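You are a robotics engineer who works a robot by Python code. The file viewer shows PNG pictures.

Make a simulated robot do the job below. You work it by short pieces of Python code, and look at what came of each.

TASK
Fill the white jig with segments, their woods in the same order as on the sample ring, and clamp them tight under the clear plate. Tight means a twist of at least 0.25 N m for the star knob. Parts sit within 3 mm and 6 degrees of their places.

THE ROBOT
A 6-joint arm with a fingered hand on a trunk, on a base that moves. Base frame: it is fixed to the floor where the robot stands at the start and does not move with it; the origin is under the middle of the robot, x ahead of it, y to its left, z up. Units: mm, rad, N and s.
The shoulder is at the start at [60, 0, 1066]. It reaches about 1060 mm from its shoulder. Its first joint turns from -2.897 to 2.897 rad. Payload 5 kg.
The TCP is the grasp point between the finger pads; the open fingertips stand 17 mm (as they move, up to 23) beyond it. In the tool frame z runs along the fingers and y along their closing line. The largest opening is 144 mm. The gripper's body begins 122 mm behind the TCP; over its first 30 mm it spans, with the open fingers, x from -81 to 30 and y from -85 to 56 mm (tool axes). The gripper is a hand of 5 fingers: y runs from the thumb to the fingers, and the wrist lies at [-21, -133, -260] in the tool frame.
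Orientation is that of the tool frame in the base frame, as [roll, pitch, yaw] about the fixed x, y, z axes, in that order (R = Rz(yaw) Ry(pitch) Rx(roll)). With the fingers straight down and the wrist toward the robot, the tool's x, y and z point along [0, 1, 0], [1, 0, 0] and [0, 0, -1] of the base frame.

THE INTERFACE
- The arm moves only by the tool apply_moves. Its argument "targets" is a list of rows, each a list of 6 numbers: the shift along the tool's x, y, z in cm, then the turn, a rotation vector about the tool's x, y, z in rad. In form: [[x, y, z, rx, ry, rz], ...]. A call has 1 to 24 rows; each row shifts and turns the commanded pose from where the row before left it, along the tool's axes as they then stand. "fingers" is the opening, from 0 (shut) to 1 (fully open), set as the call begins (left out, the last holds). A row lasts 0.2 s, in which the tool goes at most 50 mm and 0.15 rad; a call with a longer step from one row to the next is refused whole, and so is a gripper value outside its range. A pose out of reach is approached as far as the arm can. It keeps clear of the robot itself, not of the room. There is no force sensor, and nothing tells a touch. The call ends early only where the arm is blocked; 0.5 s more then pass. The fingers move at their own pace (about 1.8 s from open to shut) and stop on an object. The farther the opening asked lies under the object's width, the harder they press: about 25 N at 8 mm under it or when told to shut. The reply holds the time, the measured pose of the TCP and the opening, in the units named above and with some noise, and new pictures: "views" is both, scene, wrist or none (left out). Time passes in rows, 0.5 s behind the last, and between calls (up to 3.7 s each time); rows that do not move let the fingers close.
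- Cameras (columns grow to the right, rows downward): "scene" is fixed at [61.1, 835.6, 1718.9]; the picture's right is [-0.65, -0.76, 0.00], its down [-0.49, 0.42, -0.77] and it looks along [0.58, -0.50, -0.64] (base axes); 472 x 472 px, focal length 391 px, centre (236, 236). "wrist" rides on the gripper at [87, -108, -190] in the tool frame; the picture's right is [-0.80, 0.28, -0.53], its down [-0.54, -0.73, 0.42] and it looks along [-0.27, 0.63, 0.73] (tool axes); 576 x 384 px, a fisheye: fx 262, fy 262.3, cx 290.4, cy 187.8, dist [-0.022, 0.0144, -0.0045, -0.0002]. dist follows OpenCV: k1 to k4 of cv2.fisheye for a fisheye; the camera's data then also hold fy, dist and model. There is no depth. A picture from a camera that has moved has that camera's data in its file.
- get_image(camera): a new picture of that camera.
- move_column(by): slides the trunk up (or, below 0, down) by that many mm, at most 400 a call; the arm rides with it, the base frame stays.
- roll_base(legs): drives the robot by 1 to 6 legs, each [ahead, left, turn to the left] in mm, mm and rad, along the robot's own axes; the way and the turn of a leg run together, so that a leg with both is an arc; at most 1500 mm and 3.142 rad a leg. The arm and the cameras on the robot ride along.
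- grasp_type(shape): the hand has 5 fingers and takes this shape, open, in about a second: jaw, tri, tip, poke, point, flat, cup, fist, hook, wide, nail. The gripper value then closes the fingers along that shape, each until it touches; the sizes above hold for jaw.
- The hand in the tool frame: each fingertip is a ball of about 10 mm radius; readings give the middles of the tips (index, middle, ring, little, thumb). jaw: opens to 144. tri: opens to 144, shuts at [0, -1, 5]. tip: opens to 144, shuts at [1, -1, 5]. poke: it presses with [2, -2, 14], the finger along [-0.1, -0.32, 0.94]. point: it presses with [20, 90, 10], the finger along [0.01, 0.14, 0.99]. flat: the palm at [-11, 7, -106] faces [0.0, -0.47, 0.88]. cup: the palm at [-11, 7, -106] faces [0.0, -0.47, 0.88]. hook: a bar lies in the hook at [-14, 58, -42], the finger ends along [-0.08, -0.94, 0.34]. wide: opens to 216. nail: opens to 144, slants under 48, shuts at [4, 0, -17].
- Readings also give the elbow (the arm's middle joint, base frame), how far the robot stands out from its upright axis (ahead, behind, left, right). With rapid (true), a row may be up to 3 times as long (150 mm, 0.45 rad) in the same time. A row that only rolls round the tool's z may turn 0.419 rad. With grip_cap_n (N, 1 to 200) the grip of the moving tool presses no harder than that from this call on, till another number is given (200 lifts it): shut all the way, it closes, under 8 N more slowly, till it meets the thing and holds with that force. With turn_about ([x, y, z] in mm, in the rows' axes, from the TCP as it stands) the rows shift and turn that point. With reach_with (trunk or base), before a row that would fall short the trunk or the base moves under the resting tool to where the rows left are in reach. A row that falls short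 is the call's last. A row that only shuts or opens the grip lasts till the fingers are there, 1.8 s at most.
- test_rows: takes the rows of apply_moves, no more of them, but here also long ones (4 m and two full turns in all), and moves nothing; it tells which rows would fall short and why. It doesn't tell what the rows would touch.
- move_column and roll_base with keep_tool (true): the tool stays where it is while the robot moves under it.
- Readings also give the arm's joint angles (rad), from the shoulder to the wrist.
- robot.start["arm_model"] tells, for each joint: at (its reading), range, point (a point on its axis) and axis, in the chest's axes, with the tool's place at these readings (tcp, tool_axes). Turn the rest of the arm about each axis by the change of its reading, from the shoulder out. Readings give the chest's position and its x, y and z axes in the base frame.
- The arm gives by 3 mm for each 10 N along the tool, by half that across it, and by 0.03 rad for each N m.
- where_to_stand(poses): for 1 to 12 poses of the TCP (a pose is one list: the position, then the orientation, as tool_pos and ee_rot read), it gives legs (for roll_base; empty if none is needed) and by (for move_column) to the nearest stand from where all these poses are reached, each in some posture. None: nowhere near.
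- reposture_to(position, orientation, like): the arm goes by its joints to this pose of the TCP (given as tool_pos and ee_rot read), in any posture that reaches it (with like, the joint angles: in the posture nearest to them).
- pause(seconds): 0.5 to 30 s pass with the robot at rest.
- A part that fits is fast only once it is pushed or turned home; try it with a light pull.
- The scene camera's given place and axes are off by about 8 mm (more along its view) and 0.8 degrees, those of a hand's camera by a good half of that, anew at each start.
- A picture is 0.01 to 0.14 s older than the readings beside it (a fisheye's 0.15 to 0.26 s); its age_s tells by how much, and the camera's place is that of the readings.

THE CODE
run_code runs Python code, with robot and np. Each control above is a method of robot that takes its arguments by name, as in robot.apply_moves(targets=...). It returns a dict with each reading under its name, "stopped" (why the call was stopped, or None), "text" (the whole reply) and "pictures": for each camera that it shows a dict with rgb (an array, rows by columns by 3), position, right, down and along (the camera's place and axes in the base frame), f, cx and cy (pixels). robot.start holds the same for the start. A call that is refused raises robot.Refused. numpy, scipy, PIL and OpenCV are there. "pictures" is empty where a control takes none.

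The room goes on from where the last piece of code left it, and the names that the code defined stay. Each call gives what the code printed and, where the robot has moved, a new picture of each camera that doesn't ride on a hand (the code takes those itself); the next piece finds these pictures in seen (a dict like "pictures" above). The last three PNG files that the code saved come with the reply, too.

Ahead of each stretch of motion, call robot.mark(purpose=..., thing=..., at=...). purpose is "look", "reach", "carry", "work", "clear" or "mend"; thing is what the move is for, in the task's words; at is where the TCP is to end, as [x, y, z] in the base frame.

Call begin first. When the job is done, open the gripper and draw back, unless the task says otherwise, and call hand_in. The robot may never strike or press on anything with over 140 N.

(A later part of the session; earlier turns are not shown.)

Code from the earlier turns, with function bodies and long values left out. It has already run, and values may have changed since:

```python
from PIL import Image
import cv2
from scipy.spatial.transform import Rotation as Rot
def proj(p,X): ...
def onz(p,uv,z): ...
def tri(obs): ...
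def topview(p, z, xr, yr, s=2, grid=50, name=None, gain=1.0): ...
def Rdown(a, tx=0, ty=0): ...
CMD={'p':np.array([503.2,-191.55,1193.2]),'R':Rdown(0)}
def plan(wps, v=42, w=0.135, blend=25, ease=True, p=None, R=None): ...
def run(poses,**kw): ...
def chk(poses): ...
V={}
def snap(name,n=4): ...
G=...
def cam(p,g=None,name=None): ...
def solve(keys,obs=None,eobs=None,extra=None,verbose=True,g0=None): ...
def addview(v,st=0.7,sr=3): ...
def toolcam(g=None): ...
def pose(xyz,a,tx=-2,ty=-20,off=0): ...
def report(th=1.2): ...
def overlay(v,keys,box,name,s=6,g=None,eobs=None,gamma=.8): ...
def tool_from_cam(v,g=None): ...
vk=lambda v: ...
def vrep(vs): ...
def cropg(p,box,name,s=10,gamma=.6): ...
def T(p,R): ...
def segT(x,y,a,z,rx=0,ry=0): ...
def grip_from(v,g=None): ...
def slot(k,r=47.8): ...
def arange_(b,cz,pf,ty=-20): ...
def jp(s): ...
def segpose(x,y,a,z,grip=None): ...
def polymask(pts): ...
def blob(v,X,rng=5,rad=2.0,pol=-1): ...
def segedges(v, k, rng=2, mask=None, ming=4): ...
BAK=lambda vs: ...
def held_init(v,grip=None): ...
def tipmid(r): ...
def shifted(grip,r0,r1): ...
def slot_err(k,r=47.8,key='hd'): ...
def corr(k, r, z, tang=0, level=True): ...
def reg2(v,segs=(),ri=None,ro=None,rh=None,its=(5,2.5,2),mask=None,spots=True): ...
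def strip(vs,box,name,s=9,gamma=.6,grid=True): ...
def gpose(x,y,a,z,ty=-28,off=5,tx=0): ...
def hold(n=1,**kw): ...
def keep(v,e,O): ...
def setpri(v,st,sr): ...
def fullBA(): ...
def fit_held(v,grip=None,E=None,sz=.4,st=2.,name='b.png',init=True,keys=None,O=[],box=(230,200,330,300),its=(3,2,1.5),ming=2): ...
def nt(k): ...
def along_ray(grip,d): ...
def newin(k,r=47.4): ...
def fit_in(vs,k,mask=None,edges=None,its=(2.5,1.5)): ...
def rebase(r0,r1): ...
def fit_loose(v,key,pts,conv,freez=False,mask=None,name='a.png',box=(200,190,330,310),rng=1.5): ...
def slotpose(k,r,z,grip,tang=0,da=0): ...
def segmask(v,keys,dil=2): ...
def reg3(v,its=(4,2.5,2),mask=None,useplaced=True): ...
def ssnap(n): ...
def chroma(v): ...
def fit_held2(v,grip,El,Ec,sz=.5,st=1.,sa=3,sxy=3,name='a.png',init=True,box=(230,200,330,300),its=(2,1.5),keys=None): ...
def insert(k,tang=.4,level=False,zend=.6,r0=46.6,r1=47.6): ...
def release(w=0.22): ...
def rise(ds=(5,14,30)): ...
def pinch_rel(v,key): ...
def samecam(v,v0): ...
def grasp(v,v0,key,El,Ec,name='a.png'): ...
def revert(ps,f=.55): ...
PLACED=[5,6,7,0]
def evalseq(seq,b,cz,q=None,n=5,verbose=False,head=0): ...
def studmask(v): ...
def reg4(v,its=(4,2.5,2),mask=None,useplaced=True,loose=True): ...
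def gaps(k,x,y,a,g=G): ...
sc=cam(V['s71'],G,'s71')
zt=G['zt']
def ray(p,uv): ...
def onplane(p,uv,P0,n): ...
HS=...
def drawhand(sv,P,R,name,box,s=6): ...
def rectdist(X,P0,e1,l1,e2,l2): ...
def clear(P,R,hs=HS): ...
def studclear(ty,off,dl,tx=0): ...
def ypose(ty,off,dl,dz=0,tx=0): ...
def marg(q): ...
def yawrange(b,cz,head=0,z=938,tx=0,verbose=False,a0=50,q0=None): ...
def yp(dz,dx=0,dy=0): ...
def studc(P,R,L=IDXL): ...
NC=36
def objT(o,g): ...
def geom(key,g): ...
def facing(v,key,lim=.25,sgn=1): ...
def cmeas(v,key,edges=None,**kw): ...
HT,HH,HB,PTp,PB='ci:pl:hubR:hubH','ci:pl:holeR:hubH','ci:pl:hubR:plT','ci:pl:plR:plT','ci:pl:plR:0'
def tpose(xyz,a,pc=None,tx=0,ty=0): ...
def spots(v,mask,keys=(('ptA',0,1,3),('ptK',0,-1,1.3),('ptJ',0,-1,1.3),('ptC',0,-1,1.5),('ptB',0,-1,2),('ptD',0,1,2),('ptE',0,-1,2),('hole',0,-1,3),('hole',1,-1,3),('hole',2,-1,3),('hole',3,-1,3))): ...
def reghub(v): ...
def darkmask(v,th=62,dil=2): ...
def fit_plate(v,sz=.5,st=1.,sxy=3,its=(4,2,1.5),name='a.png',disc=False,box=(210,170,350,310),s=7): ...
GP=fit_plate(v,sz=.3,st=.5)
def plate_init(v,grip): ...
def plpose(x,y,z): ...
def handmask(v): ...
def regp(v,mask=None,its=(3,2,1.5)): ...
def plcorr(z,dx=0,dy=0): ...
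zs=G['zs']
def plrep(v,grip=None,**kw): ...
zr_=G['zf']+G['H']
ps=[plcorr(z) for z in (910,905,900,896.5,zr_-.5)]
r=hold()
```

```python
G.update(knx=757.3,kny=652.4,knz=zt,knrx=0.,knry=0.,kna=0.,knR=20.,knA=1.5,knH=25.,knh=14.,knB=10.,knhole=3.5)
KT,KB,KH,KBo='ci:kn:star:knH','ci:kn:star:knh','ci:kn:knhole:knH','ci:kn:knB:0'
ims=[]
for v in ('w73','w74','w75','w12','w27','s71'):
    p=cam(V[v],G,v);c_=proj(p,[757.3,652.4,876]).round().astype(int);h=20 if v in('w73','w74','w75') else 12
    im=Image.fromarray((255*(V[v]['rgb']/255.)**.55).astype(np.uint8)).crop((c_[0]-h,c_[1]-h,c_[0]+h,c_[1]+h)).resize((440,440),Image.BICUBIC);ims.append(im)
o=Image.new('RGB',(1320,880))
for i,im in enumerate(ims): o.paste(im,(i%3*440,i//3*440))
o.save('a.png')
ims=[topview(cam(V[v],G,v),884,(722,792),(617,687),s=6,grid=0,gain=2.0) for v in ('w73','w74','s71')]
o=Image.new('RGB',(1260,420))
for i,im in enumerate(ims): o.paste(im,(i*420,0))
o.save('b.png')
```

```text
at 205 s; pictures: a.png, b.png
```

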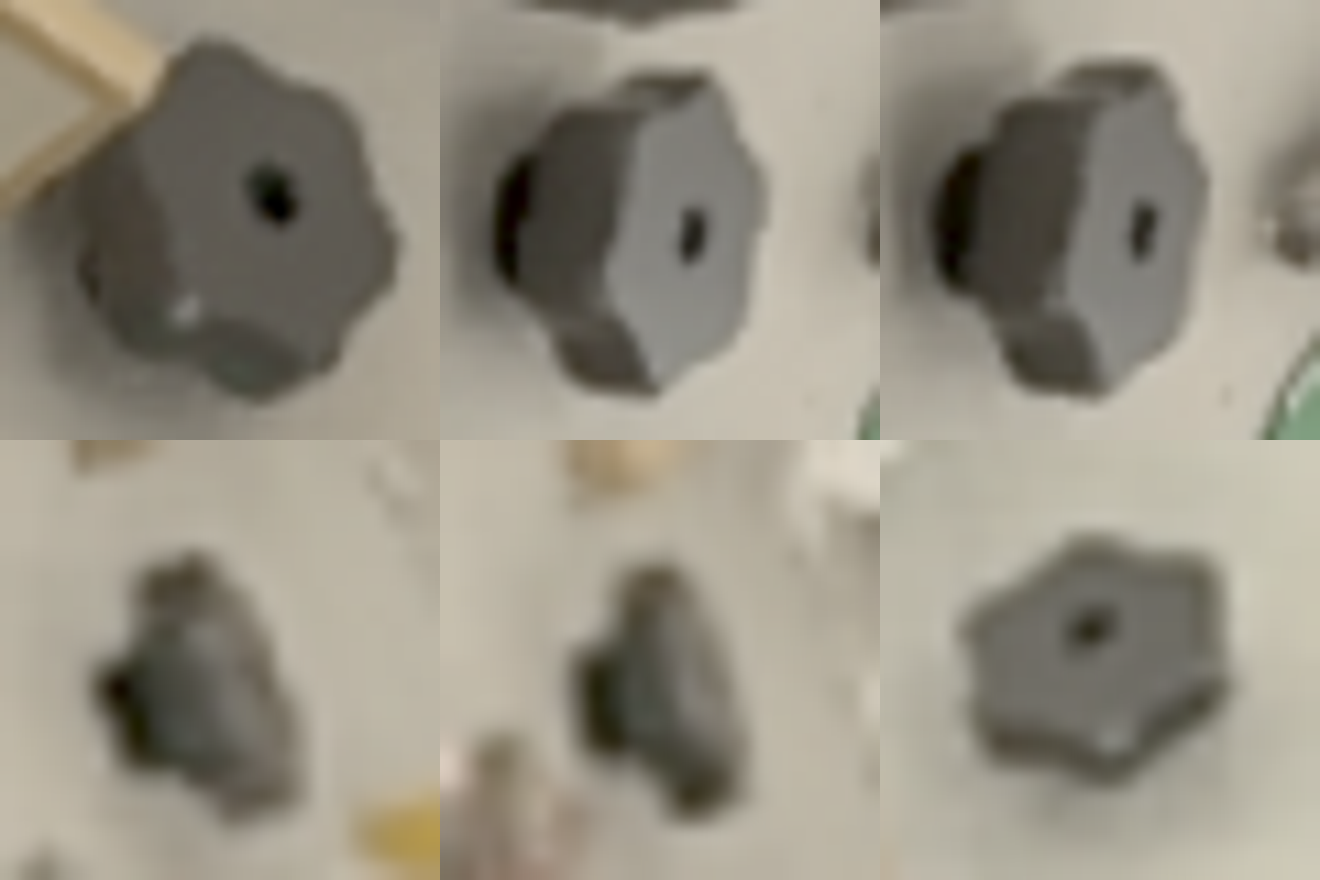

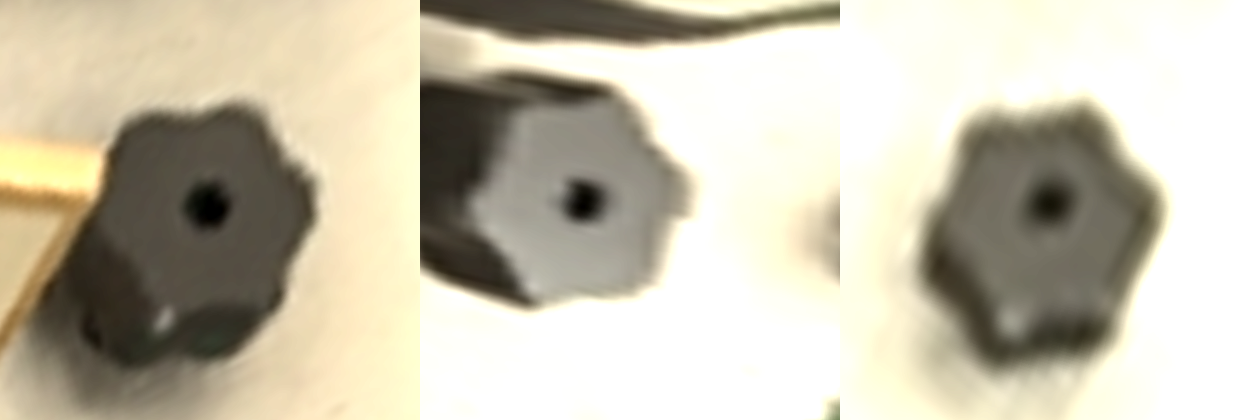

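```python
hs={}
for v,(x_,y_),h in (('w73',(271,194),20),('w74',(692-440,235),20),('w75',(1142-880,232),20),('s71',(1090-880,628-440),12)):
    c_=proj(cam(V[v],G,v),[757.3,652.4,876]).round().astype(int);s_=440/(2*h);hs[v]=np.array([c_[0]-h+(x_+.5)/s_-.5,c_[1]-h+(y_+.5)/s_-.5])
for vs in (['w73','s71'],['w74','s71'],['w75','s71'],['w73','w74'],['w73','w74','w75','s71']):
    print(vs,tri([(cam(V[v],G,v),hs[v]) for v in vs]))
G.update(kna=38.,knx=759.,kny=653.,knH=22.,knh=11.,knR=17.5,knA=1.3,knB=9.)
ims=[]
for v in ('w73','w74','w75'):
    c_=proj(cam(V[v],G,v),[757.3,652.4,876]).round().astype(int)
    g=dict(G);X=onz(cam(V[v],G,v),hs[v],zt+G['knH']);g['knx'],g['kny']=X[:2];print(X)
    overlay(v,[KT,KB,KH,KBo],(c_[0]-20,c_[1]-20,c_[0]+20,c_[1]+20),'a.png',11,gamma=.55,g=g);ims.append(Image.open('a.png').copy())
o=Image.new('RGB',(1320,440))
for i,im in enumerate(ims): o.paste(im,(i*440,0))
o.save('a.png')
```

```text
['w73', 's71'] (array([759.22493237, 651.76735487, 882.58173304]), [array([ 0.1, -0.1]), array([0. , 0.1])])
['w74', 's71'] (array([758.14593888, 652.77545234, 881.6185914 ]), [array([ 1.2, -0.9]), array([-0.1,  0.7])])
['w75', 's71'] (array([758.0327918 , 652.68240138, 881.71080034]), [array([ 1.1, -1. ]), array([-0. ,  0.7])])
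['w73', 'w74'] (array([757.80508526, 653.03405936, 881.80888723]), [array([-1.4,  0.6]), array([ 1.2, -0.6])])
['w73', 'w74', 'w75', 's71'] (array([757.93131605, 652.82373527, 881.73091081]), [array([-1.3,  0.6]), array([ 1.2, -0.8]), array([ 1.1, -0.9]), array([-0. ,  0.8])])
[760.31464389 650.87816891 881.07486931]
[757.27172628 654.8242321  881.07486931]
[757.12529189 654.6510642  881.07486931]
at 205 s; pictures: a.png
```

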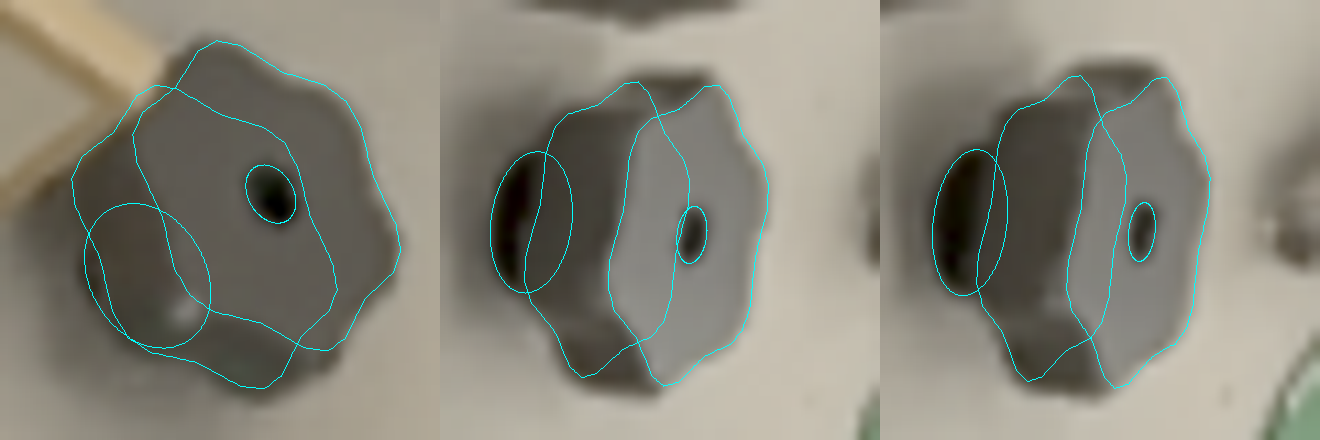

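```python
G.update(knx=758.5,kny=652.5,knH=22.5,knh=10.5,knR=18.5,knA=1.5)
HS3=[([12,36,6],11),([12,54,-15],11),([12,64,-42],12),([12,56,-75],13),([-13,36,6],11),([-13,56,-15],11),([-13,68,-45],12),([-13,58,-78],13)]+HS[4:8]+[HS[i] for i in (9,10,12,13,14)]+[([0,-39,4],11),([0,-54,-20],13)]+HS[17:]
for a_ in (-22,38): print(a_,clear(*pose([G['knx'],G['kny'],zt+17],a_,0,0),HS3))
BIAS=np.array([-1.3,-1.8,3.8])
PC=np.array([0,3.,5.])
hv=tpose([G['knx'],G['kny'],zt+17+26],38)
p0=CMD['p'].copy();R0=CMD['R'].copy()
ps0=[(p0+[0,0,8],R0),(p0+[0,0,26],R0)]
ps=ps0+plan([(p0+[3,25,52],R0),(np.array([745,560,968.]),hv[1]),tpose([G['knx']-2,G['kny']-8,zt+17+62],38),hv],p=ps0[-1][0],R=R0,v=46,blend=22);chk(ps)
for p_,R_ in ps: print(p_.round(0),{k:v[0] for k,v in clear(p_+BIAS,R_,HS3).items()})
```

```text
-22 {'card1': (22, 1), 'card2': (209, 27), 'sign': (7, 19), 'thandle': (130, 28)}
38 {'card1': (18, 5), 'card2': (173, 2), 'sign': (57, 20), 'thandle': (211, 2)}
rows 15 max dq 0.1 max err 0.0 min|q5| 0.8 end q [-0.1   0.22  0.    1.74  0.32  0.8  -1.1 ]
[695. 141. 923.] {'card1': 207, 'card2': 712, 'sign': 502, 'thandle': 674}
[695. 141. 941.] {'card1': 214, 'card2': 718, 'sign': 509, 'thandle': 677}
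[698. 161. 960.] {'card1': 210, 'card2': 704, 'sign': 498, 'thandle': 662}
[703. 205. 967.] {'card1': 189, 'card2': 663, 'sign': 469, 'thandle': 630}
[708. 250. 967.] {'card1': 174, 'card2': 614, 'sign': 421, 'thandle': 597}
[714. 296. 967.] {'card1': 160, 'card2': 565, 'sign': 373, 'thandle': 563}
[719. 342. 967.] {'card1': 148, 'card2': 516, 'sign': 324, 'thandle': 523}
[725. 388. 968.] {'card1': 135, 'card2': 466, 'sign': 277, 'thandle': 474}
[730. 434. 968.] {'card1': 123, 'card2': 417, 'sign': 230, 'thandle': 426}
[735. 480. 968.] {'card1': 112, 'card2': 368, 'sign': 184, 'thandle': 377}
[741. 526. 968.] {'card1': 100, 'card2': 320, 'sign': 140, 'thandle': 330}
[746. 571. 964.] {'card1': 87, 'card2': 273, 'sign': 98, 'thandle': 284}
[752. 614. 950.] {'card1': 68, 'card2': 227, 'sign': 63, 'thandle': 245}
[756. 647. 925.] {'card1': 47, 'card2': 190, 'sign': 50, 'thandle': 216}
[757. 652. 903.] {'card1': 34, 'card2': 180, 'sign': 55, 'thandle': 212}
at 205 s; pictures: none, as the robot has not moved
```

```python
robot.mark(purpose='clear',thing='clear plate',at=[690,140,945])
r=release(0.35);snap('w93')
r=run(ps0)
snap('w94')
robot.mark(purpose='reach',thing='star knob',at=[757,650,882])
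r=run(ps[2:],fingers=0.38);r=hold();snap('w95');addview('w95',2,6);print(r['fingertips'])
overlay('w95',[KT,KB,KH,KBo],(210,190,330,310),'a.png',8,gamma=.55)
Image.fromarray(V['w95']['rgb']).resize((1152,768),Image.BICUBIC).save('b.png')
cropg(V['w94'],(170,150,370,350),'c.png',5,gamma=.9)
```

```text
t 206.2 pos [689.7, 138.4, 921.5] err [-5.4 -2.2  6.6] [ 0.002  0.007 -0.011] w 53.9 q [0.773, 0.311, 0.0, 1.576, 0.351, 0.981, -1.344] stopped None
   tips [13.3, 34.8, 6.0] [-0.6, -40.6, 5.1]
t 207.1 pos [688.9, 139.6, 946.6] err [-6.2 -1.   5.7] [ 0.001  0.002 -0.011] w 51.4 q [0.775, 0.291, 0.0, 1.543, 0.318, 1.028, -1.325] stopped None
   tips [13.3, 34.8, 6.0] [0.4, -35.8, 3.7]
t 210.8 pos [756.4, 649.2, 907.4] err [-1.  -3.3  4.1] [-0.002  0.001 -0.01 ] w 54.7 q [-0.096, 0.206, 0.0, 1.742, 0.309, 0.805, -1.086] stopped None
   tips [13.1, 37.8, 4.7] [0.5, -38.2, 3.9]
t 211.1 pos [756.3, 649.3, 907.4] err [-1.1 -3.2  4.1] [-0.002  0.001 -0.01 ] w 54.7 q [-0.098, 0.206, 0.0, 1.742, 0.309, 0.805, -1.086] stopped None
   tips [13.1, 37.8, 4.7] [0.5, -38.2, 3.9]
[[13.1, 37.8, 4.7], [-12.7, 37.7, 5.0], [-35.1, -9.5, -79.4], [-51.9, -12.3, -88.6], [0.5, -38.2, 3.9]]
at 211 s; pictures: scene, a.png, b.png, c.png
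```

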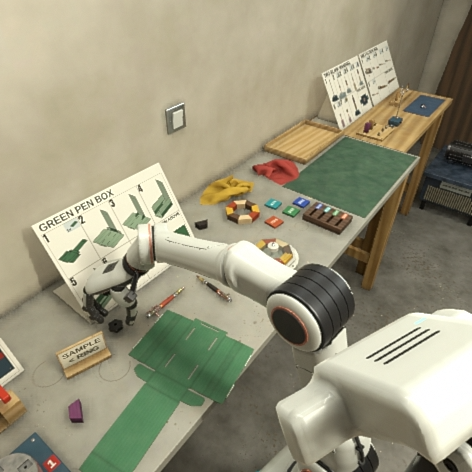

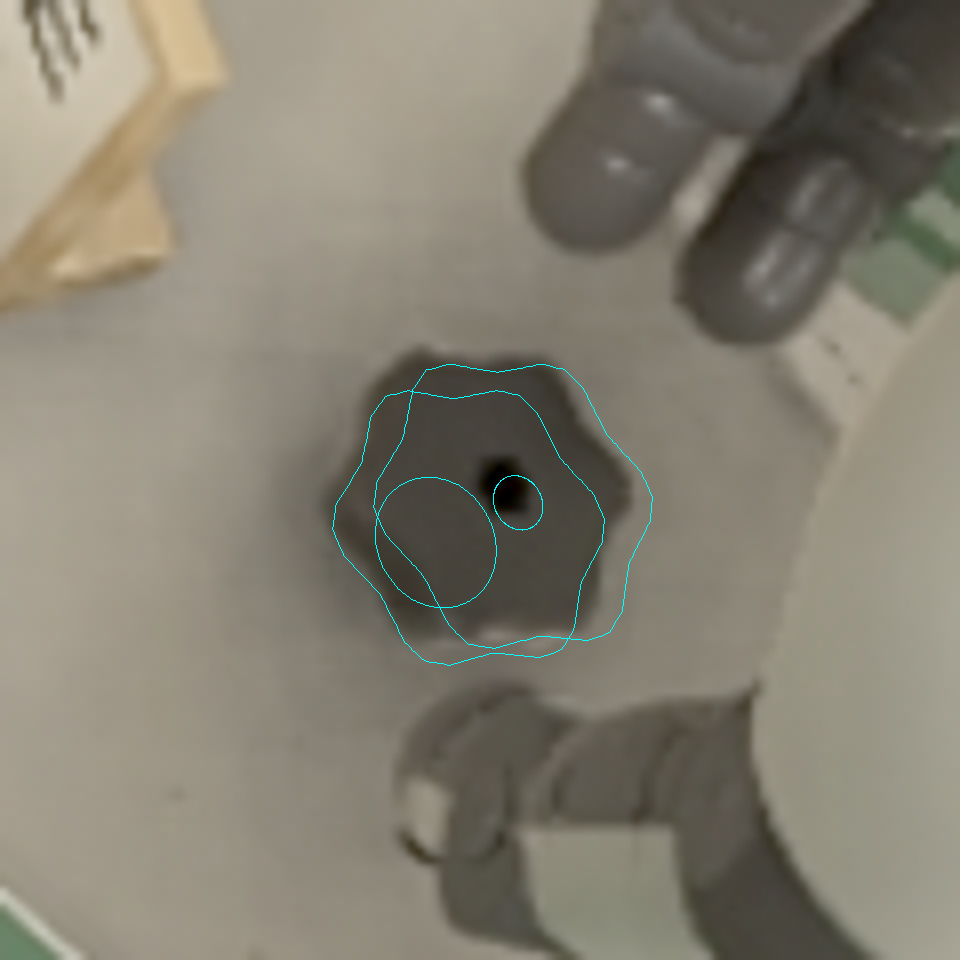

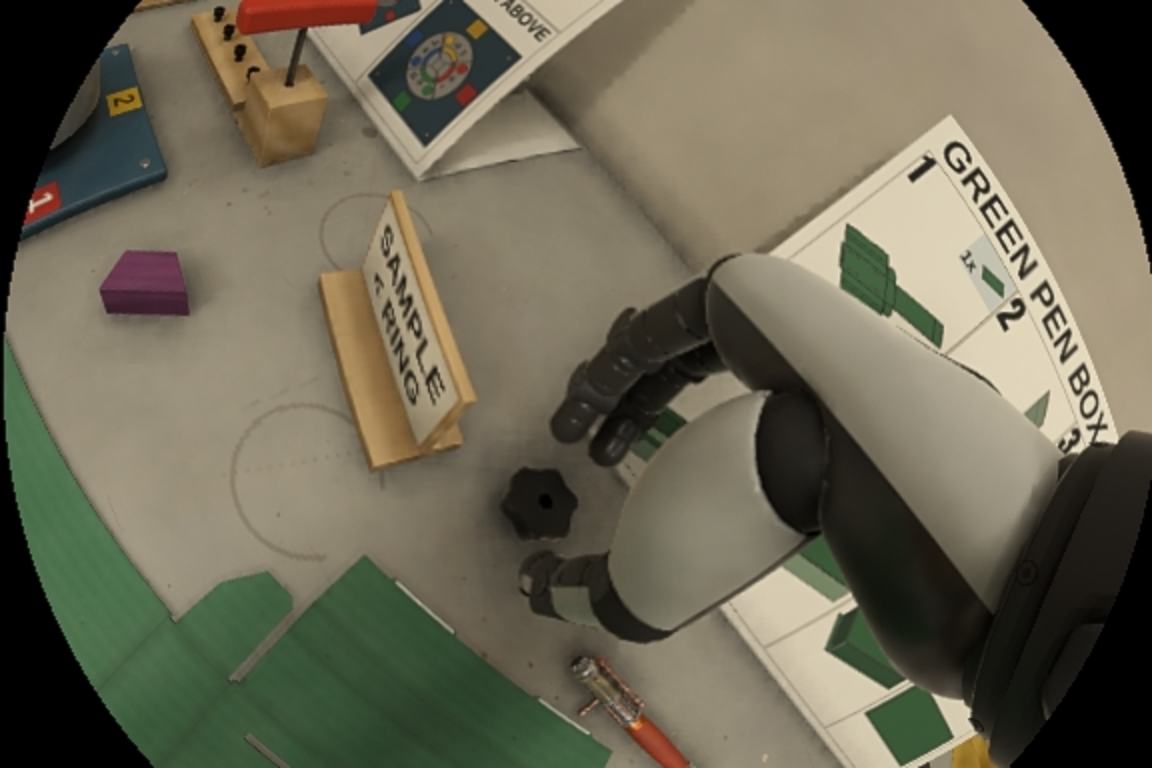

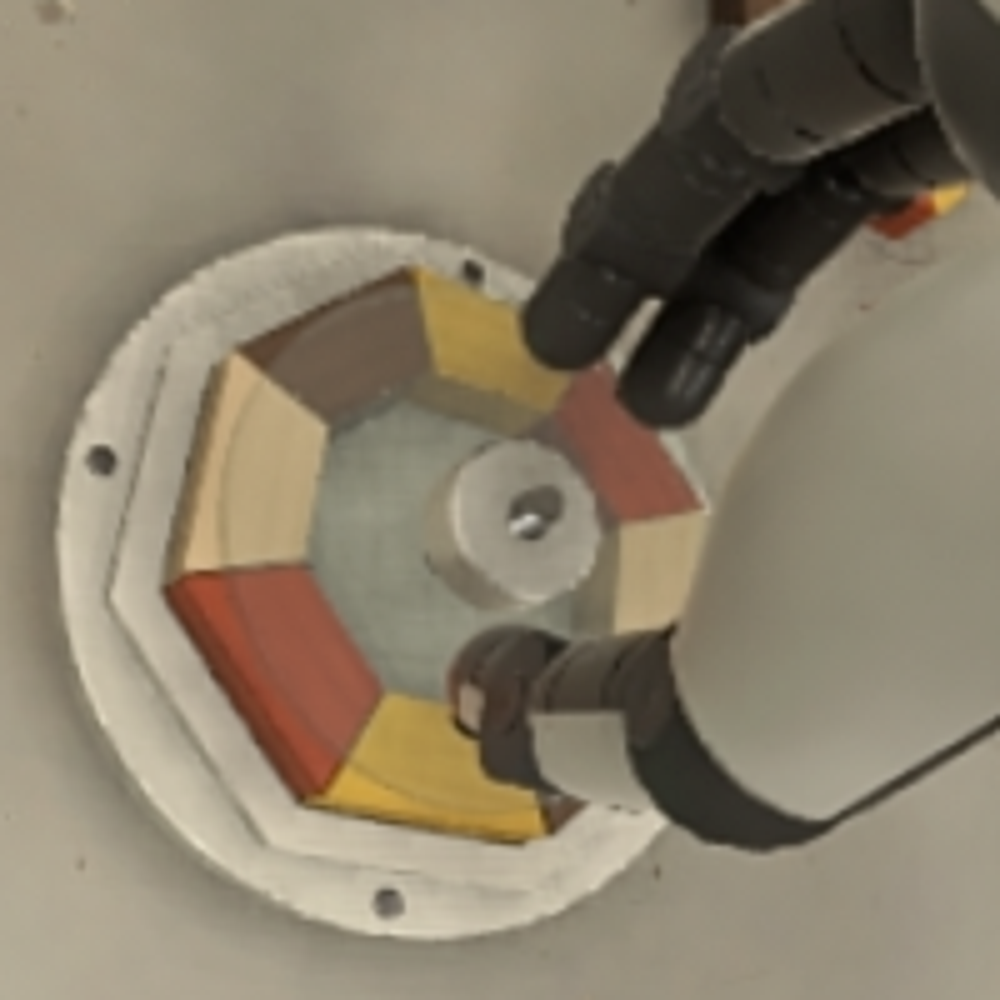

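```python
def silh(v):
    # indices of the star's top and bottom edges that lie on the outline
    p=cam(V[v],G,v);A=proj(p,geom(KT,G)).astype(np.float32);B=proj(p,geom(KB,G)).astype(np.float32)
    sh=(A-B).mean(0);sh/=np.linalg.norm(sh);out=[]
    for P,sg in ((A,1),(B,-1)):
        c=P.mean(0);idx=[]
        for i in range(NC):
            t=P[(i+1)%NC]-P[i];n=np.array([t[1],-t[0]]);n/=np.linalg.norm(n);m=(P[i]+P[(i+1)%NC])/2
            if n@(m-c)<0:n=-n
            if sg*n@sh>.05 and sg*(m-c)@sh>0: idx.append(i)
        out.append(idx)
    return out
def knedges(v,rg,mask=None):
    a,b=silh(v)
    return cmeas(v,KT,a,rng=rg,pol=1,ming=4,mask=mask)+cmeas(v,KB,b,rng=rg,pol=1,ming=4,mask=mask)
def knhole(v,rng=4):
    p=cam(V[v],G,v);uv=proj(p,geom(KH,G).mean(0));im=cv2.GaussianBlur(V[v]['rgb'].astype(np.float32).mean(2),(0,0),.5)
    u_,w_=uv.round().astype(int);s=im[w_-rng-3:w_+rng+4,u_-rng-3:u_+rng+4];Y,X=np.mgrid[w_-rng-3:w_+rng+4,u_-rng-3:u_+rng+4]
    med=np.median(s);w=np.clip((med*.85-s)/(med*.3),0,1)*(np.hypot(X-uv[0],Y-uv[1])<rng+3);return np.array([(w*X).sum(),(w*Y).sum()])/w.sum()
_geom3=geom
def geom(key,g):
    if key=='knc': return _geom3(KH,g).mean(0)[None]
    return _geom3(key,g)
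v='w95';h_=knhole(v);X=onz(cam(V[v],G,v),h_,zt+G['knH']);print(h_,X);G['knx'],G['kny']=X[:2]
for rg in (2.5,2,1.5):
    e=knedges(v,rg);solve(['knx','kny','kna','knR','knA','knh'],[(v,'knc',0,h_,.2)],e)
overlay(v,[KT,KB,KH,KBo],(240,220,310,285),'a.png',14,gamma=.55,eobs=e)
P,R=tool_from_cam(v);print(R.T@(np.array([G['knx'],G['kny'],zt+16.5])-P),np.degrees(np.arctan2(R[1,1],R[0,1])),P-CMD['p'])
print(tri([(cam(V[v],G,v),h_),(cam(V['w75'],G,'w75'),hs['w75']),(cam(V['w73'],G,'w73'),hs['w73']),(sc,hs['s71'])]))
```

```text
[272.35101541 250.268144  ] [757.60589146 655.30907277 881.57486931]
rms 0.52 n 36 knx=757.4(0.2) kny=655.4(0.1) kna=37.6(1.1) knR=17.6(0.2) knA=1.8(0.2) knh=10.9(0.9)
rms 0.51 n 36 knx=757.4(0.2) kny=655.4(0.1) kna=37.7(0.9) knR=17.6(0.2) knA=1.7(0.2) knh=11.0(0.9)
rms 0.51 n 36 knx=757.4(0.2) kny=655.4(0.1) kna=37.7(0.9) knR=17.6(0.2) knA=1.7(0.2) knh=11.0(0.9)
[ 2.53087014  3.66322971 30.53868488] 37.474389623904656 [-1.34528516 -1.29770825  2.84507357]
(array([757.69807366, 653.58533368, 882.67021221]), [array([1.4, 1.2]), array([ 1.5, -0.6]), array([-1.3,  0.1]), array([-0.3,  0.8])])
at 211 s; pictures: a.png
```

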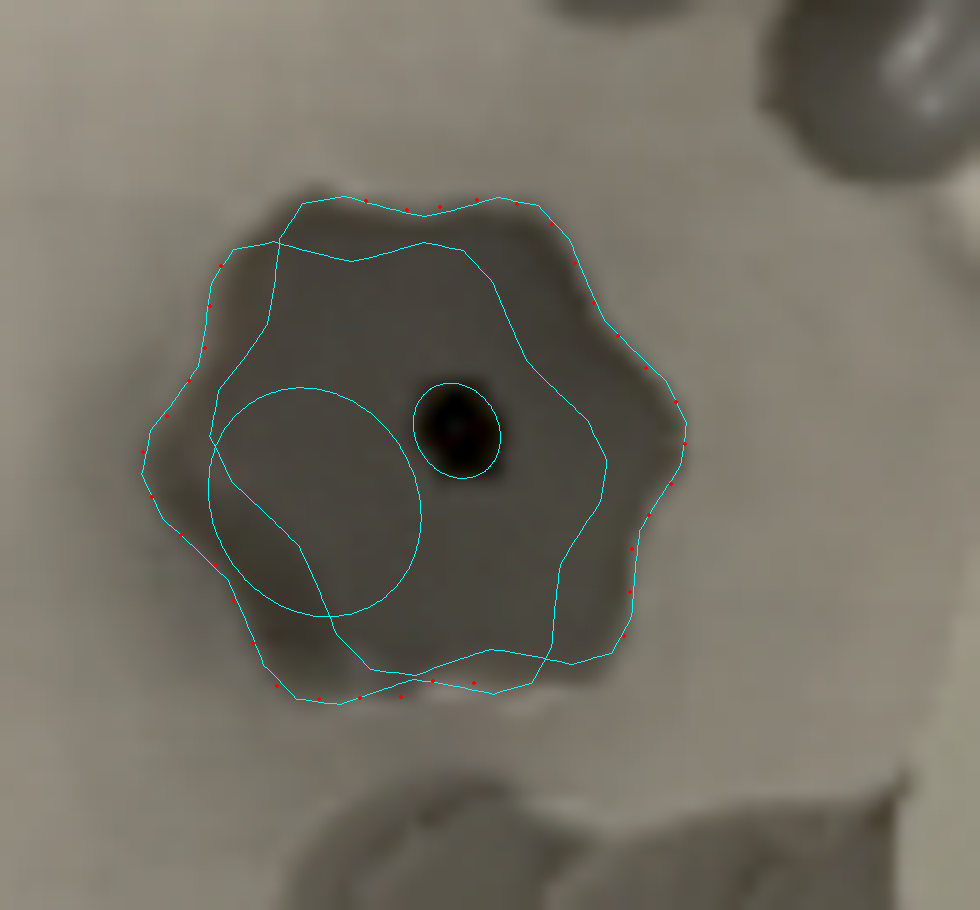

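```python
tg=(CMD['p']+R@np.array([2.3,.7,0])+[0,0,-25.0],CMD['R'])
r=run([(tg[0]+[0,0,13],tg[1]),(tg[0]+[0,0,3],tg[1]),tg]);r=hold();snap('w96');addview('w96',2,6)
def regk(v):
    for rg in (3,2,1.5):
        h_=knhole(v);O=[(v,'knc',0,h_,.2)]
        if rg==3: solve(vk(v),O,[],verbose=False)
        e=knedges(v,rg);solve(vk(v),O,e,verbose=False)
    vrep([v]);P,R=tool_from_cam(v);print('knob in tool',(R.T@(np.array([G['knx'],G['kny'],zt+16.5])-P)).round(1),'tip heights',[round(float((P+R@np.array(V[v]['r']['fingertips'][i]))[2]-zt),1) for i in (0,1,4)]);return e
e=regk('w96');overlay('w96',[KT,KB,KH,KBo],(240,195,340,300),'a.png',9,gamma=.55,eobs=e)
```

```text
t 212.2 pos [754.3, 650.7, 882.7] err [-2.3 -4.   4.4] [-0.     0.    -0.007] w 54.7 q [-0.103, 0.223, 0.0, 1.782, 0.361, 0.744, -1.11] stopped None
   tips [13.1, 37.8, 4.7] [0.5, -38.2, 3.9]
t 212.4 pos [754.2, 650.6, 882.8] err [-2.4 -4.1  4.5] [-0.002  0.002 -0.011] w 54.7 q [-0.103, 0.223, 0.0, 1.782, 0.361, 0.744, -1.108] stopped None
   tips [13.1, 37.8, 4.7] [0.5, -38.2, 3.9]
w96 [-0.7, -0.4, -1.3, 0.3, -0.2, 1.5] tool-cmd [-4.  -0.9  6.1] [ 0.0008  0.0008 -0.0109] read-cmd [-2.4 -4.1  4.5]
knob in tool [-1.7  4.8  8.8] tip heights [20.6, 20.2, 21.4]
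at 212 s; pictures: scene, a.png
```

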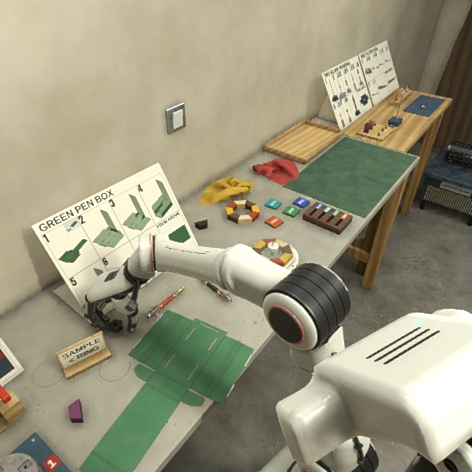

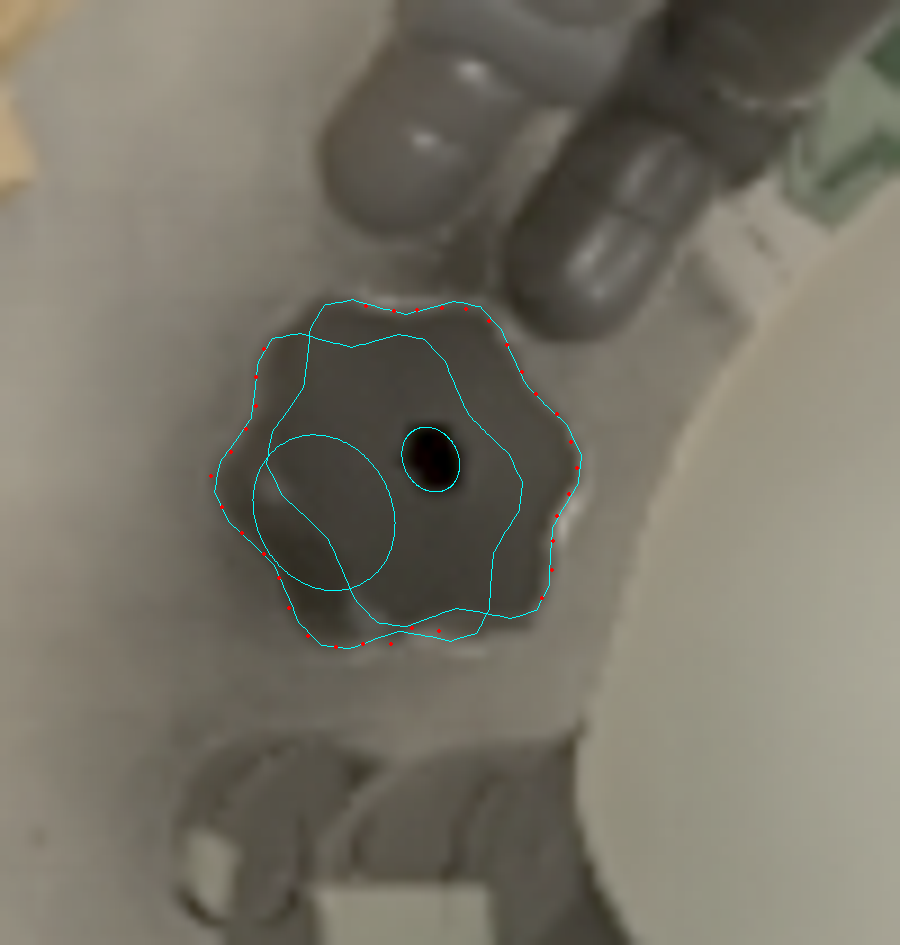

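```python
r=hold(1,fingers=0.15);r=hold();snap('w97');addview('w97',2,6);print(r['fingertips'])
v='w97';h_=knhole(v);P,R=tool_from_cam(v);X=onz(cam(V[v],G,v),h_,zt+G['knH']+.3);print(h_,X,R.T@(X-P))
G['knx'],G['kny']=X[:2]
overlay(v,[KT,KB,KH,KBo],(240,195,340,300),'a.png',9,gamma=.55)
```

```text
t 213.7 pos [754.2, 650.6, 882.7] err [-2.4 -4.1  4.4] [-0.002  0.002 -0.011] w 34.8 q [-0.103, 0.223, 0.0, 1.782, 0.361, 0.744, -1.108] stopped None
   tips [12.3, 26.8, 4.7] [0.7, -23.8, 2.6]
t 214.1 pos [754.3, 650.6, 882.7] err [-2.3 -4.1  4.4] [-0.002  0.001 -0.011] w 34.0 q [-0.103, 0.223, 0.0, 1.782, 0.361, 0.744, -1.108] stopped None
   tips [12.1, 24.2, 4.8] [0.7, -23.8, 2.6]
[[12.1, 24.2, 4.8], [-14.1, 27.1, 5.1], [-34.9, -9.1, -89.6], [-51.2, -8.5, -98.4], [0.7, -23.8, 2.6]]
[287.32150975 245.27336095] [758.02001714 655.25694065 881.87486931] [-0.94384839  4.40445039  1.65806462]
at 214 s; pictures: scene, a.png
```

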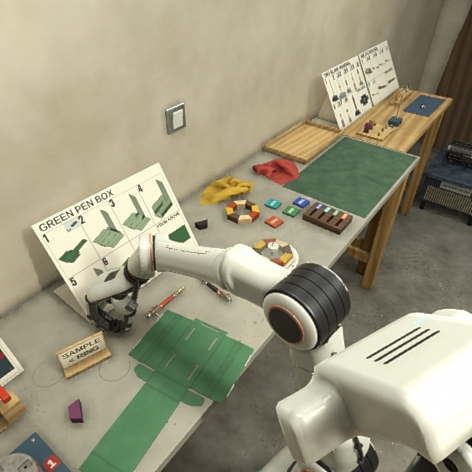

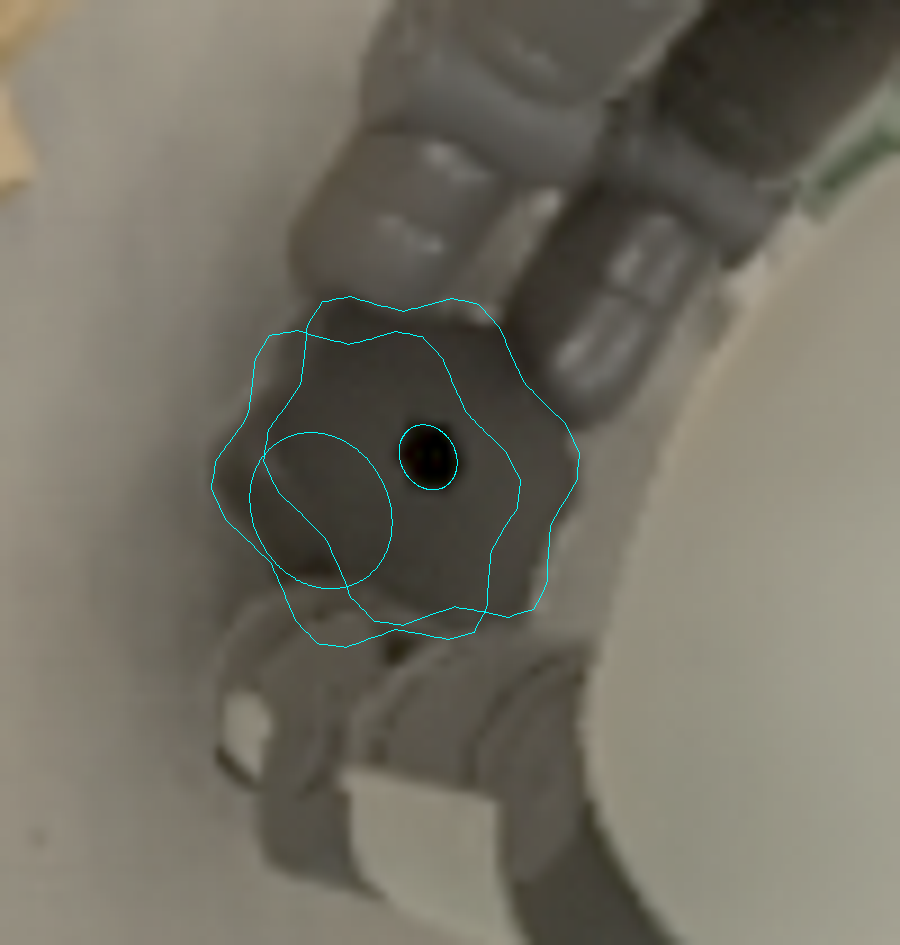

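```python
def kn_tool(v,ztop=0.):
    p=toolcam();h_=knhole(v);return onz(p,h_,ztop),h_
def knhole(v,rng=4,uv=None):
    if uv is None: uv=np.array([287.3,245.3])
    im=cv2.GaussianBlur(V[v]['rgb'].astype(np.float32).mean(2),(0,0),.5)
    for it in range(2):
        u_,w_=uv.round().astype(int);s=im[w_-rng-3:w_+rng+4,u_-rng-3:u_+rng+4];Y,X=np.mgrid[w_-rng-3:w_+rng+4,u_-rng-3:u_+rng+4]
        med=np.median(s);w=np.clip((med*.8-s)/(med*.3),0,1)*(np.hypot(X-uv[0],Y-uv[1])<rng+3);uv=np.array([(w*X).sum(),(w*Y).sum()])/w.sum()
    return uv
print(kn_tool('w97'))
robot.mark(purpose='carry',thing='star knob',at=[690,137,950])
r=run(rise((3,9)));r=hold();snap('w98');print(r['fingertips'],kn_tool('w98'))
strip(['w96','w97','w98'],(250,205,325,290),'a.png',6,gamma=.5)
```

```text
(array([-0.17277574,  3.47020838,  0.        ]), array([287.3017194 , 245.26312262]))
t 215.0 pos [753.9, 652.4, 892.7] err [-2.7 -2.3  5.4] [-0.002  0.002 -0.011] w 32.7 q [-0.103, 0.215, 0.0, 1.768, 0.339, 0.764, -1.094] stopped None
   tips [12.8, 24.0, 5.2] [0.5, -23.0, 2.9]
t 215.3 pos [753.9, 652.3, 892.3] err [-2.7 -2.4  5. ] [-0.002  0.002 -0.011] w 32.2 q [-0.103, 0.216, 0.0, 1.768, 0.34, 0.764, -1.094] stopped None
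   tips [13.2, 23.5, 3.8] [-0.1, -23.3, 2.4]
[[13.2, 23.5, 3.8], [-11.6, 27.4, 4.2], [-35.8, -6.1, -93.1], [-52.4, -7.8, -99.8], [-0.1, -23.3, 2.4]] (array([-0.06101609,  3.82200334,  0.        ]), array([287.3108089 , 244.88522734]))
at 215 s; pictures: scene, a.png
```

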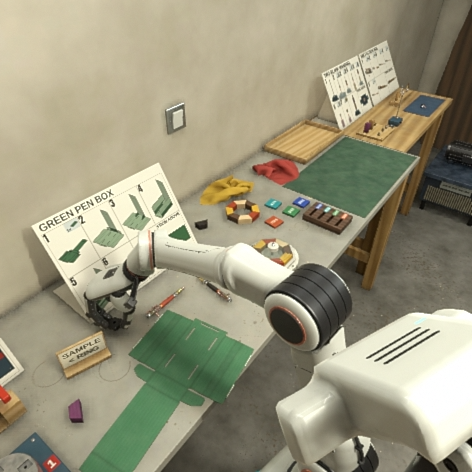

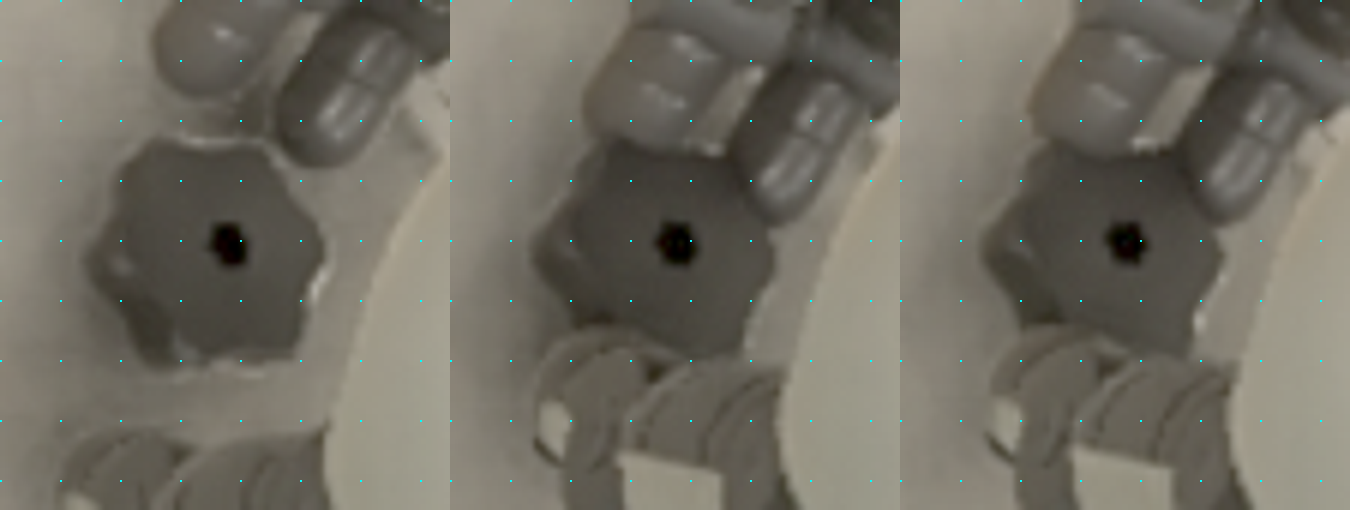

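```python
KK=['knx','kny','knz','kna','knrx','knry']
KM=np.ones((384,576),np.uint8)
cv2.fillPoly(KM,[np.array([(258,229),(272,229),(280,240),(274,258),(258,258)],np.int32),np.array([(296,243),(310,243),(310,262),(296,262)],np.int32),np.array([(287,226),(294,226),(294,234),(287,234)],np.int32)],0);KM=KM>0
def kn_init(v,grip):
    M=T(*tool_from_cam(v))@grip;rv=np.cross([0,0,1],M[:3,2]);Rz=Rot.from_rotvec(rv).as_matrix().T@M[:3,:3]
    G.update(knx=M[0,3],kny=M[1,3],knz=M[2,3],knrx=np.degrees(rv[0]),knry=np.degrees(rv[1]),kna=np.degrees(np.arctan2(Rz[1,0],Rz[0,0])))
def fit_knob(v,sz=.4,st=3.,sa=8,its=(2.5,2,1.5),name='a.png',mask=None):
    g0={k:G[k] for k in KK};sg=dict(knx=3,kny=3,knz=sz,kna=sa,knrx=st,knry=st);ex=lambda g:np.array([(g[k]-g0[k])/sg[k] for k in KK])
    O=[(v,'knc',0,knhole(v),.2)]
    for n,rg in enumerate(its):
        e=knedges(v,rg,KM if mask is None else mask);solve(KK,O,e,extra=ex,verbose=n==len(its)-1)
    overlay(v,[KT,KB,KH,KBo],(250,210,325,280),name,12,gamma=.5,eobs=e)
    return np.linalg.inv(T(*tool_from_cam(v)))@objT('kn',G)
def kgrip(c,da): return T([c[0],c[1],c[2]+G['knH']],Rdown(0).T@Rot.from_euler('z',da,degrees=True).as_matrix())
addview('w98',2,6)
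for v,nm in (('w96','a.png'),('w97','b.png'),('w98','c.png')):
    kn_init(v,kgrip(kn_tool(v)[0],0 if v=='w96' else -9));M=fit_knob(v,name=nm);print(M[:3,2:].round(3).T)
GK=M
```

```text
rms 0.54 n 27 knx=754.4(0.6) kny=655.2(0.5) knz=861.7(0.4) kna=36.5(1.4) knrx=-0.5(1.5) knry=3.6(1.5)
[[-3.0000e-02  5.5000e-02 -9.9800e-01]
 [-1.0000e-02  2.2930e+00  2.2688e+01]]
rms 0.62 n 28 knx=756.1(0.6) kny=654.5(0.5) knz=860.9(0.4) kna=27.5(1.3) knrx=-2.0(1.6) knry=2.0(1.6)
[[ 6.0000e-03  4.9000e-02 -9.9900e-01]
 [-3.8700e-01  2.3820e+00  2.2632e+01]]
rms 0.8 n 29 knx=757.5(0.7) kny=656.4(0.6) knz=869.1(0.4) kna=28.6(1.4) knrx=0.7(1.7) knry=2.5(1.7)
[[-0.036  0.026 -0.999]
 [ 0.682  3.135 22.661]]
at 215 s; pictures: a.png, b.png, c.png
```

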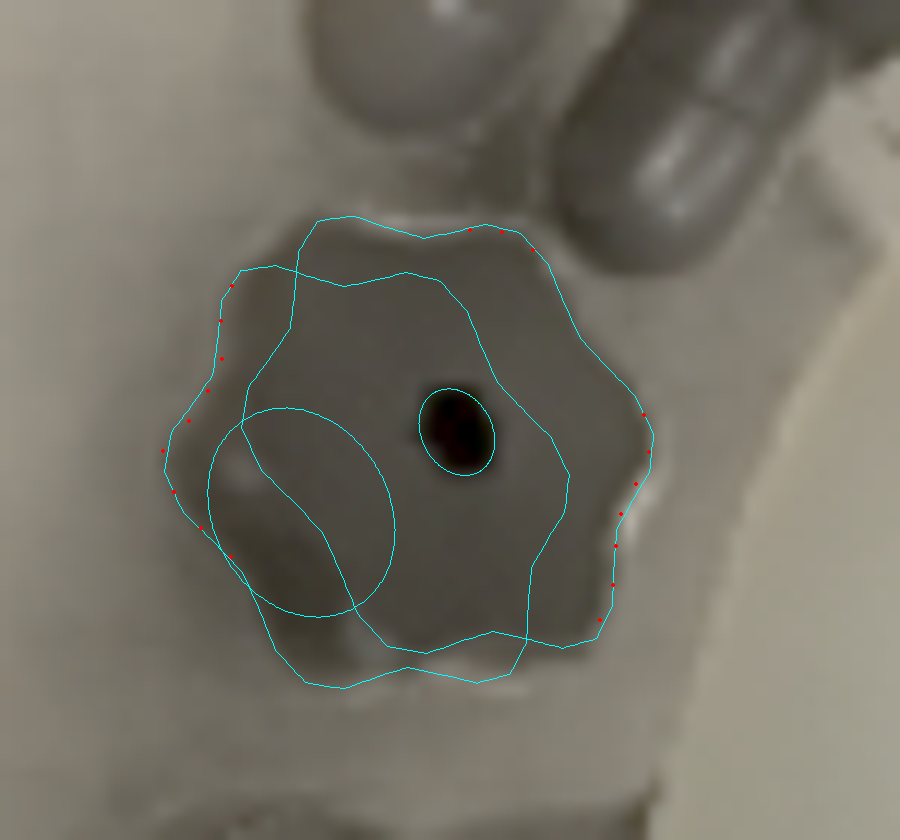

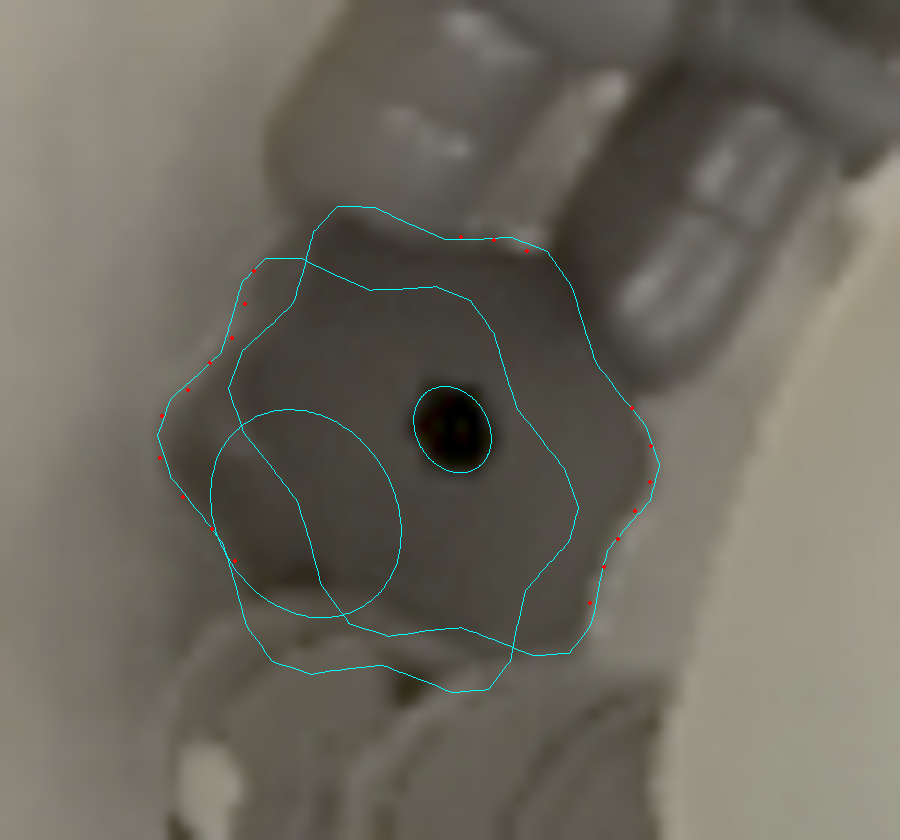

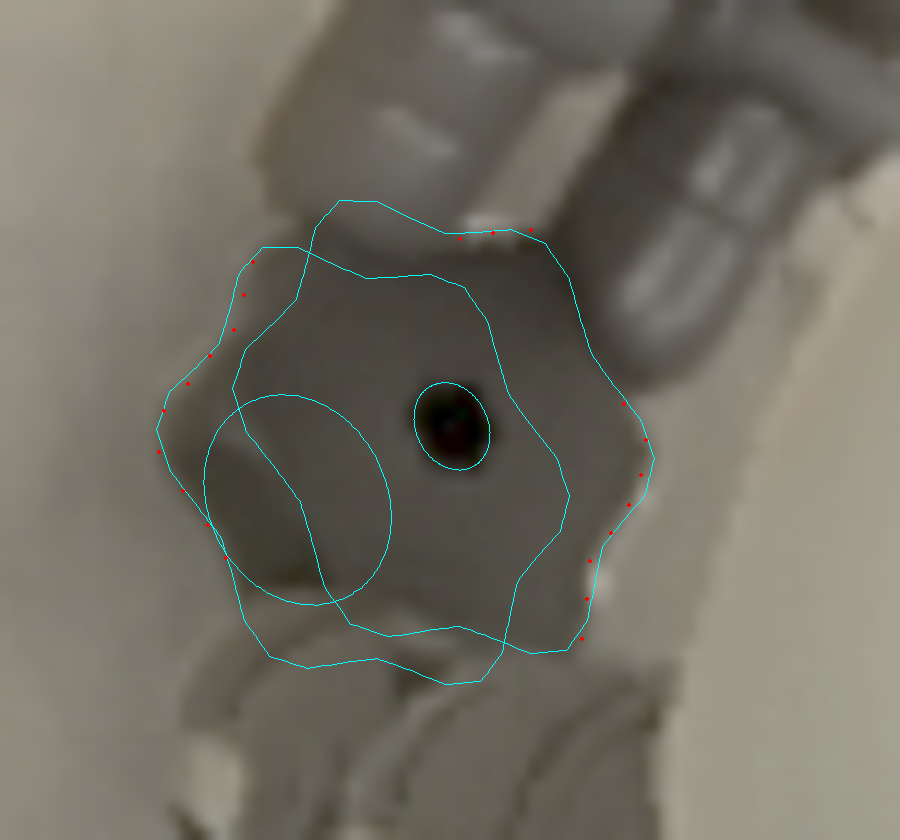

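```python
KC=np.array([0.,3.6,0.2])   # centre of the knob's top in the tool frame
BIAS=np.array([-5.,-.5,4.8])
def kpose(x,y,zb,a): 
    R=Rdown(a);return np.array([x,y,zb+G['knH']])-R@KC-BIAS,R
hv=kpose(G['jx'],G['jy'],zs+7,50)
p0=CMD['p'].copy();R0=CMD['R'].copy()
ps=plan([(p0+[-3,-6,40],R0),(np.array([745,575,960.]),Rdown(40)),kpose(G['jx']+4,G['jy']+35,zs+20,50),hv],v=46,blend=20);chk(ps)
print([min(v[0] for v in clear(p_+BIAS,R_,HS3).values()) for p_,R_ in ps][:5])
r=run(ps);r=hold();snap('w99');print(r['fingertips'],kn_tool('w99'))
regp('w99')
def knrep(v):
    P,R=tool_from_cam(v);c,h_=kn_tool(v,KC[2]);X=P+R@(c+[0,0,G['knH']]);print('knob top in tool',c.round(1),'bottom minus stud tip',(X-[G['jx'],G['jy'],zs]).round(1),'tool tilt',np.degrees(R[:2,2]).round(1));return X
X=knrep('w99')
G.update(plx=G['jx'],ply=G['jy'],plz=zr_,plrx=0.,plry=0.)
kn_init('w99',kgrip(kn_tool('w99')[0],-9))
overlay('w99',['ro',HT,KT,KBo,'ci:st:stR:0']+['in%d'%k for k in PLACED],(170,150,370,350),'b.png',5,gamma=.7)
```

```text
rows 14 max dq 0.15 max err 0.0 min|q5| 0.82 end q [ 0.8   0.7   0.    0.92  0.01  1.95 -2.31]
[45, 53, 82, 99, 110]
t 218.7 pos [688.5, 133.5, 955.1] err [-7.4 -4.   3.9] [-0.    -0.001 -0.004] w 32.7 q [0.812, 0.688, 0.0, 0.927, 0.007, 1.953, -2.321] stopped None
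   tips [13.2, 23.5, 3.8] [-0.1, -23.3, 2.4]
t 219.8 pos [688.7, 135.8, 954.6] err [-7.2 -1.7  3.4] [-0.003 -0.001 -0.004] w 32.7 q [0.808, 0.681, 0.0, 0.937, 0.01, 1.944, -2.316] stopped None
   tips [13.2, 23.5, 3.8] [-0.1, -23.3, 2.4]
[[13.2, 23.5, 3.8], [-12.9, 27.4, 5.2], [-35.8, -6.1, -93.1], [-52.4, -7.8, -99.8], [-0.1, -23.3, 2.4]] (array([1.94794103, 2.49406729, 0.        ]), array([285.12455375, 245.08377119]))
0.62 155 ['ptA', 'ptK', 'ptJ', 'ptC', 'ptB', 'ptD', 'ptE', 'hole', 'hole', 'hole']
w99 [0.1, 0.9, -0.5, -0.3, 1.7, 3.1] tool-cmd [-5.9 -2.8  2.9] [ 0.0004 -0.0014 -0.0084] read-cmd [-7.2 -1.7  3.4]
knob top in tool [1.9 2.6 0.2] bottom minus stud tip [-2.9 -1.9  5.1] tool tilt [0.1 0. ]
at 220 s; pictures: scene, b.png
```

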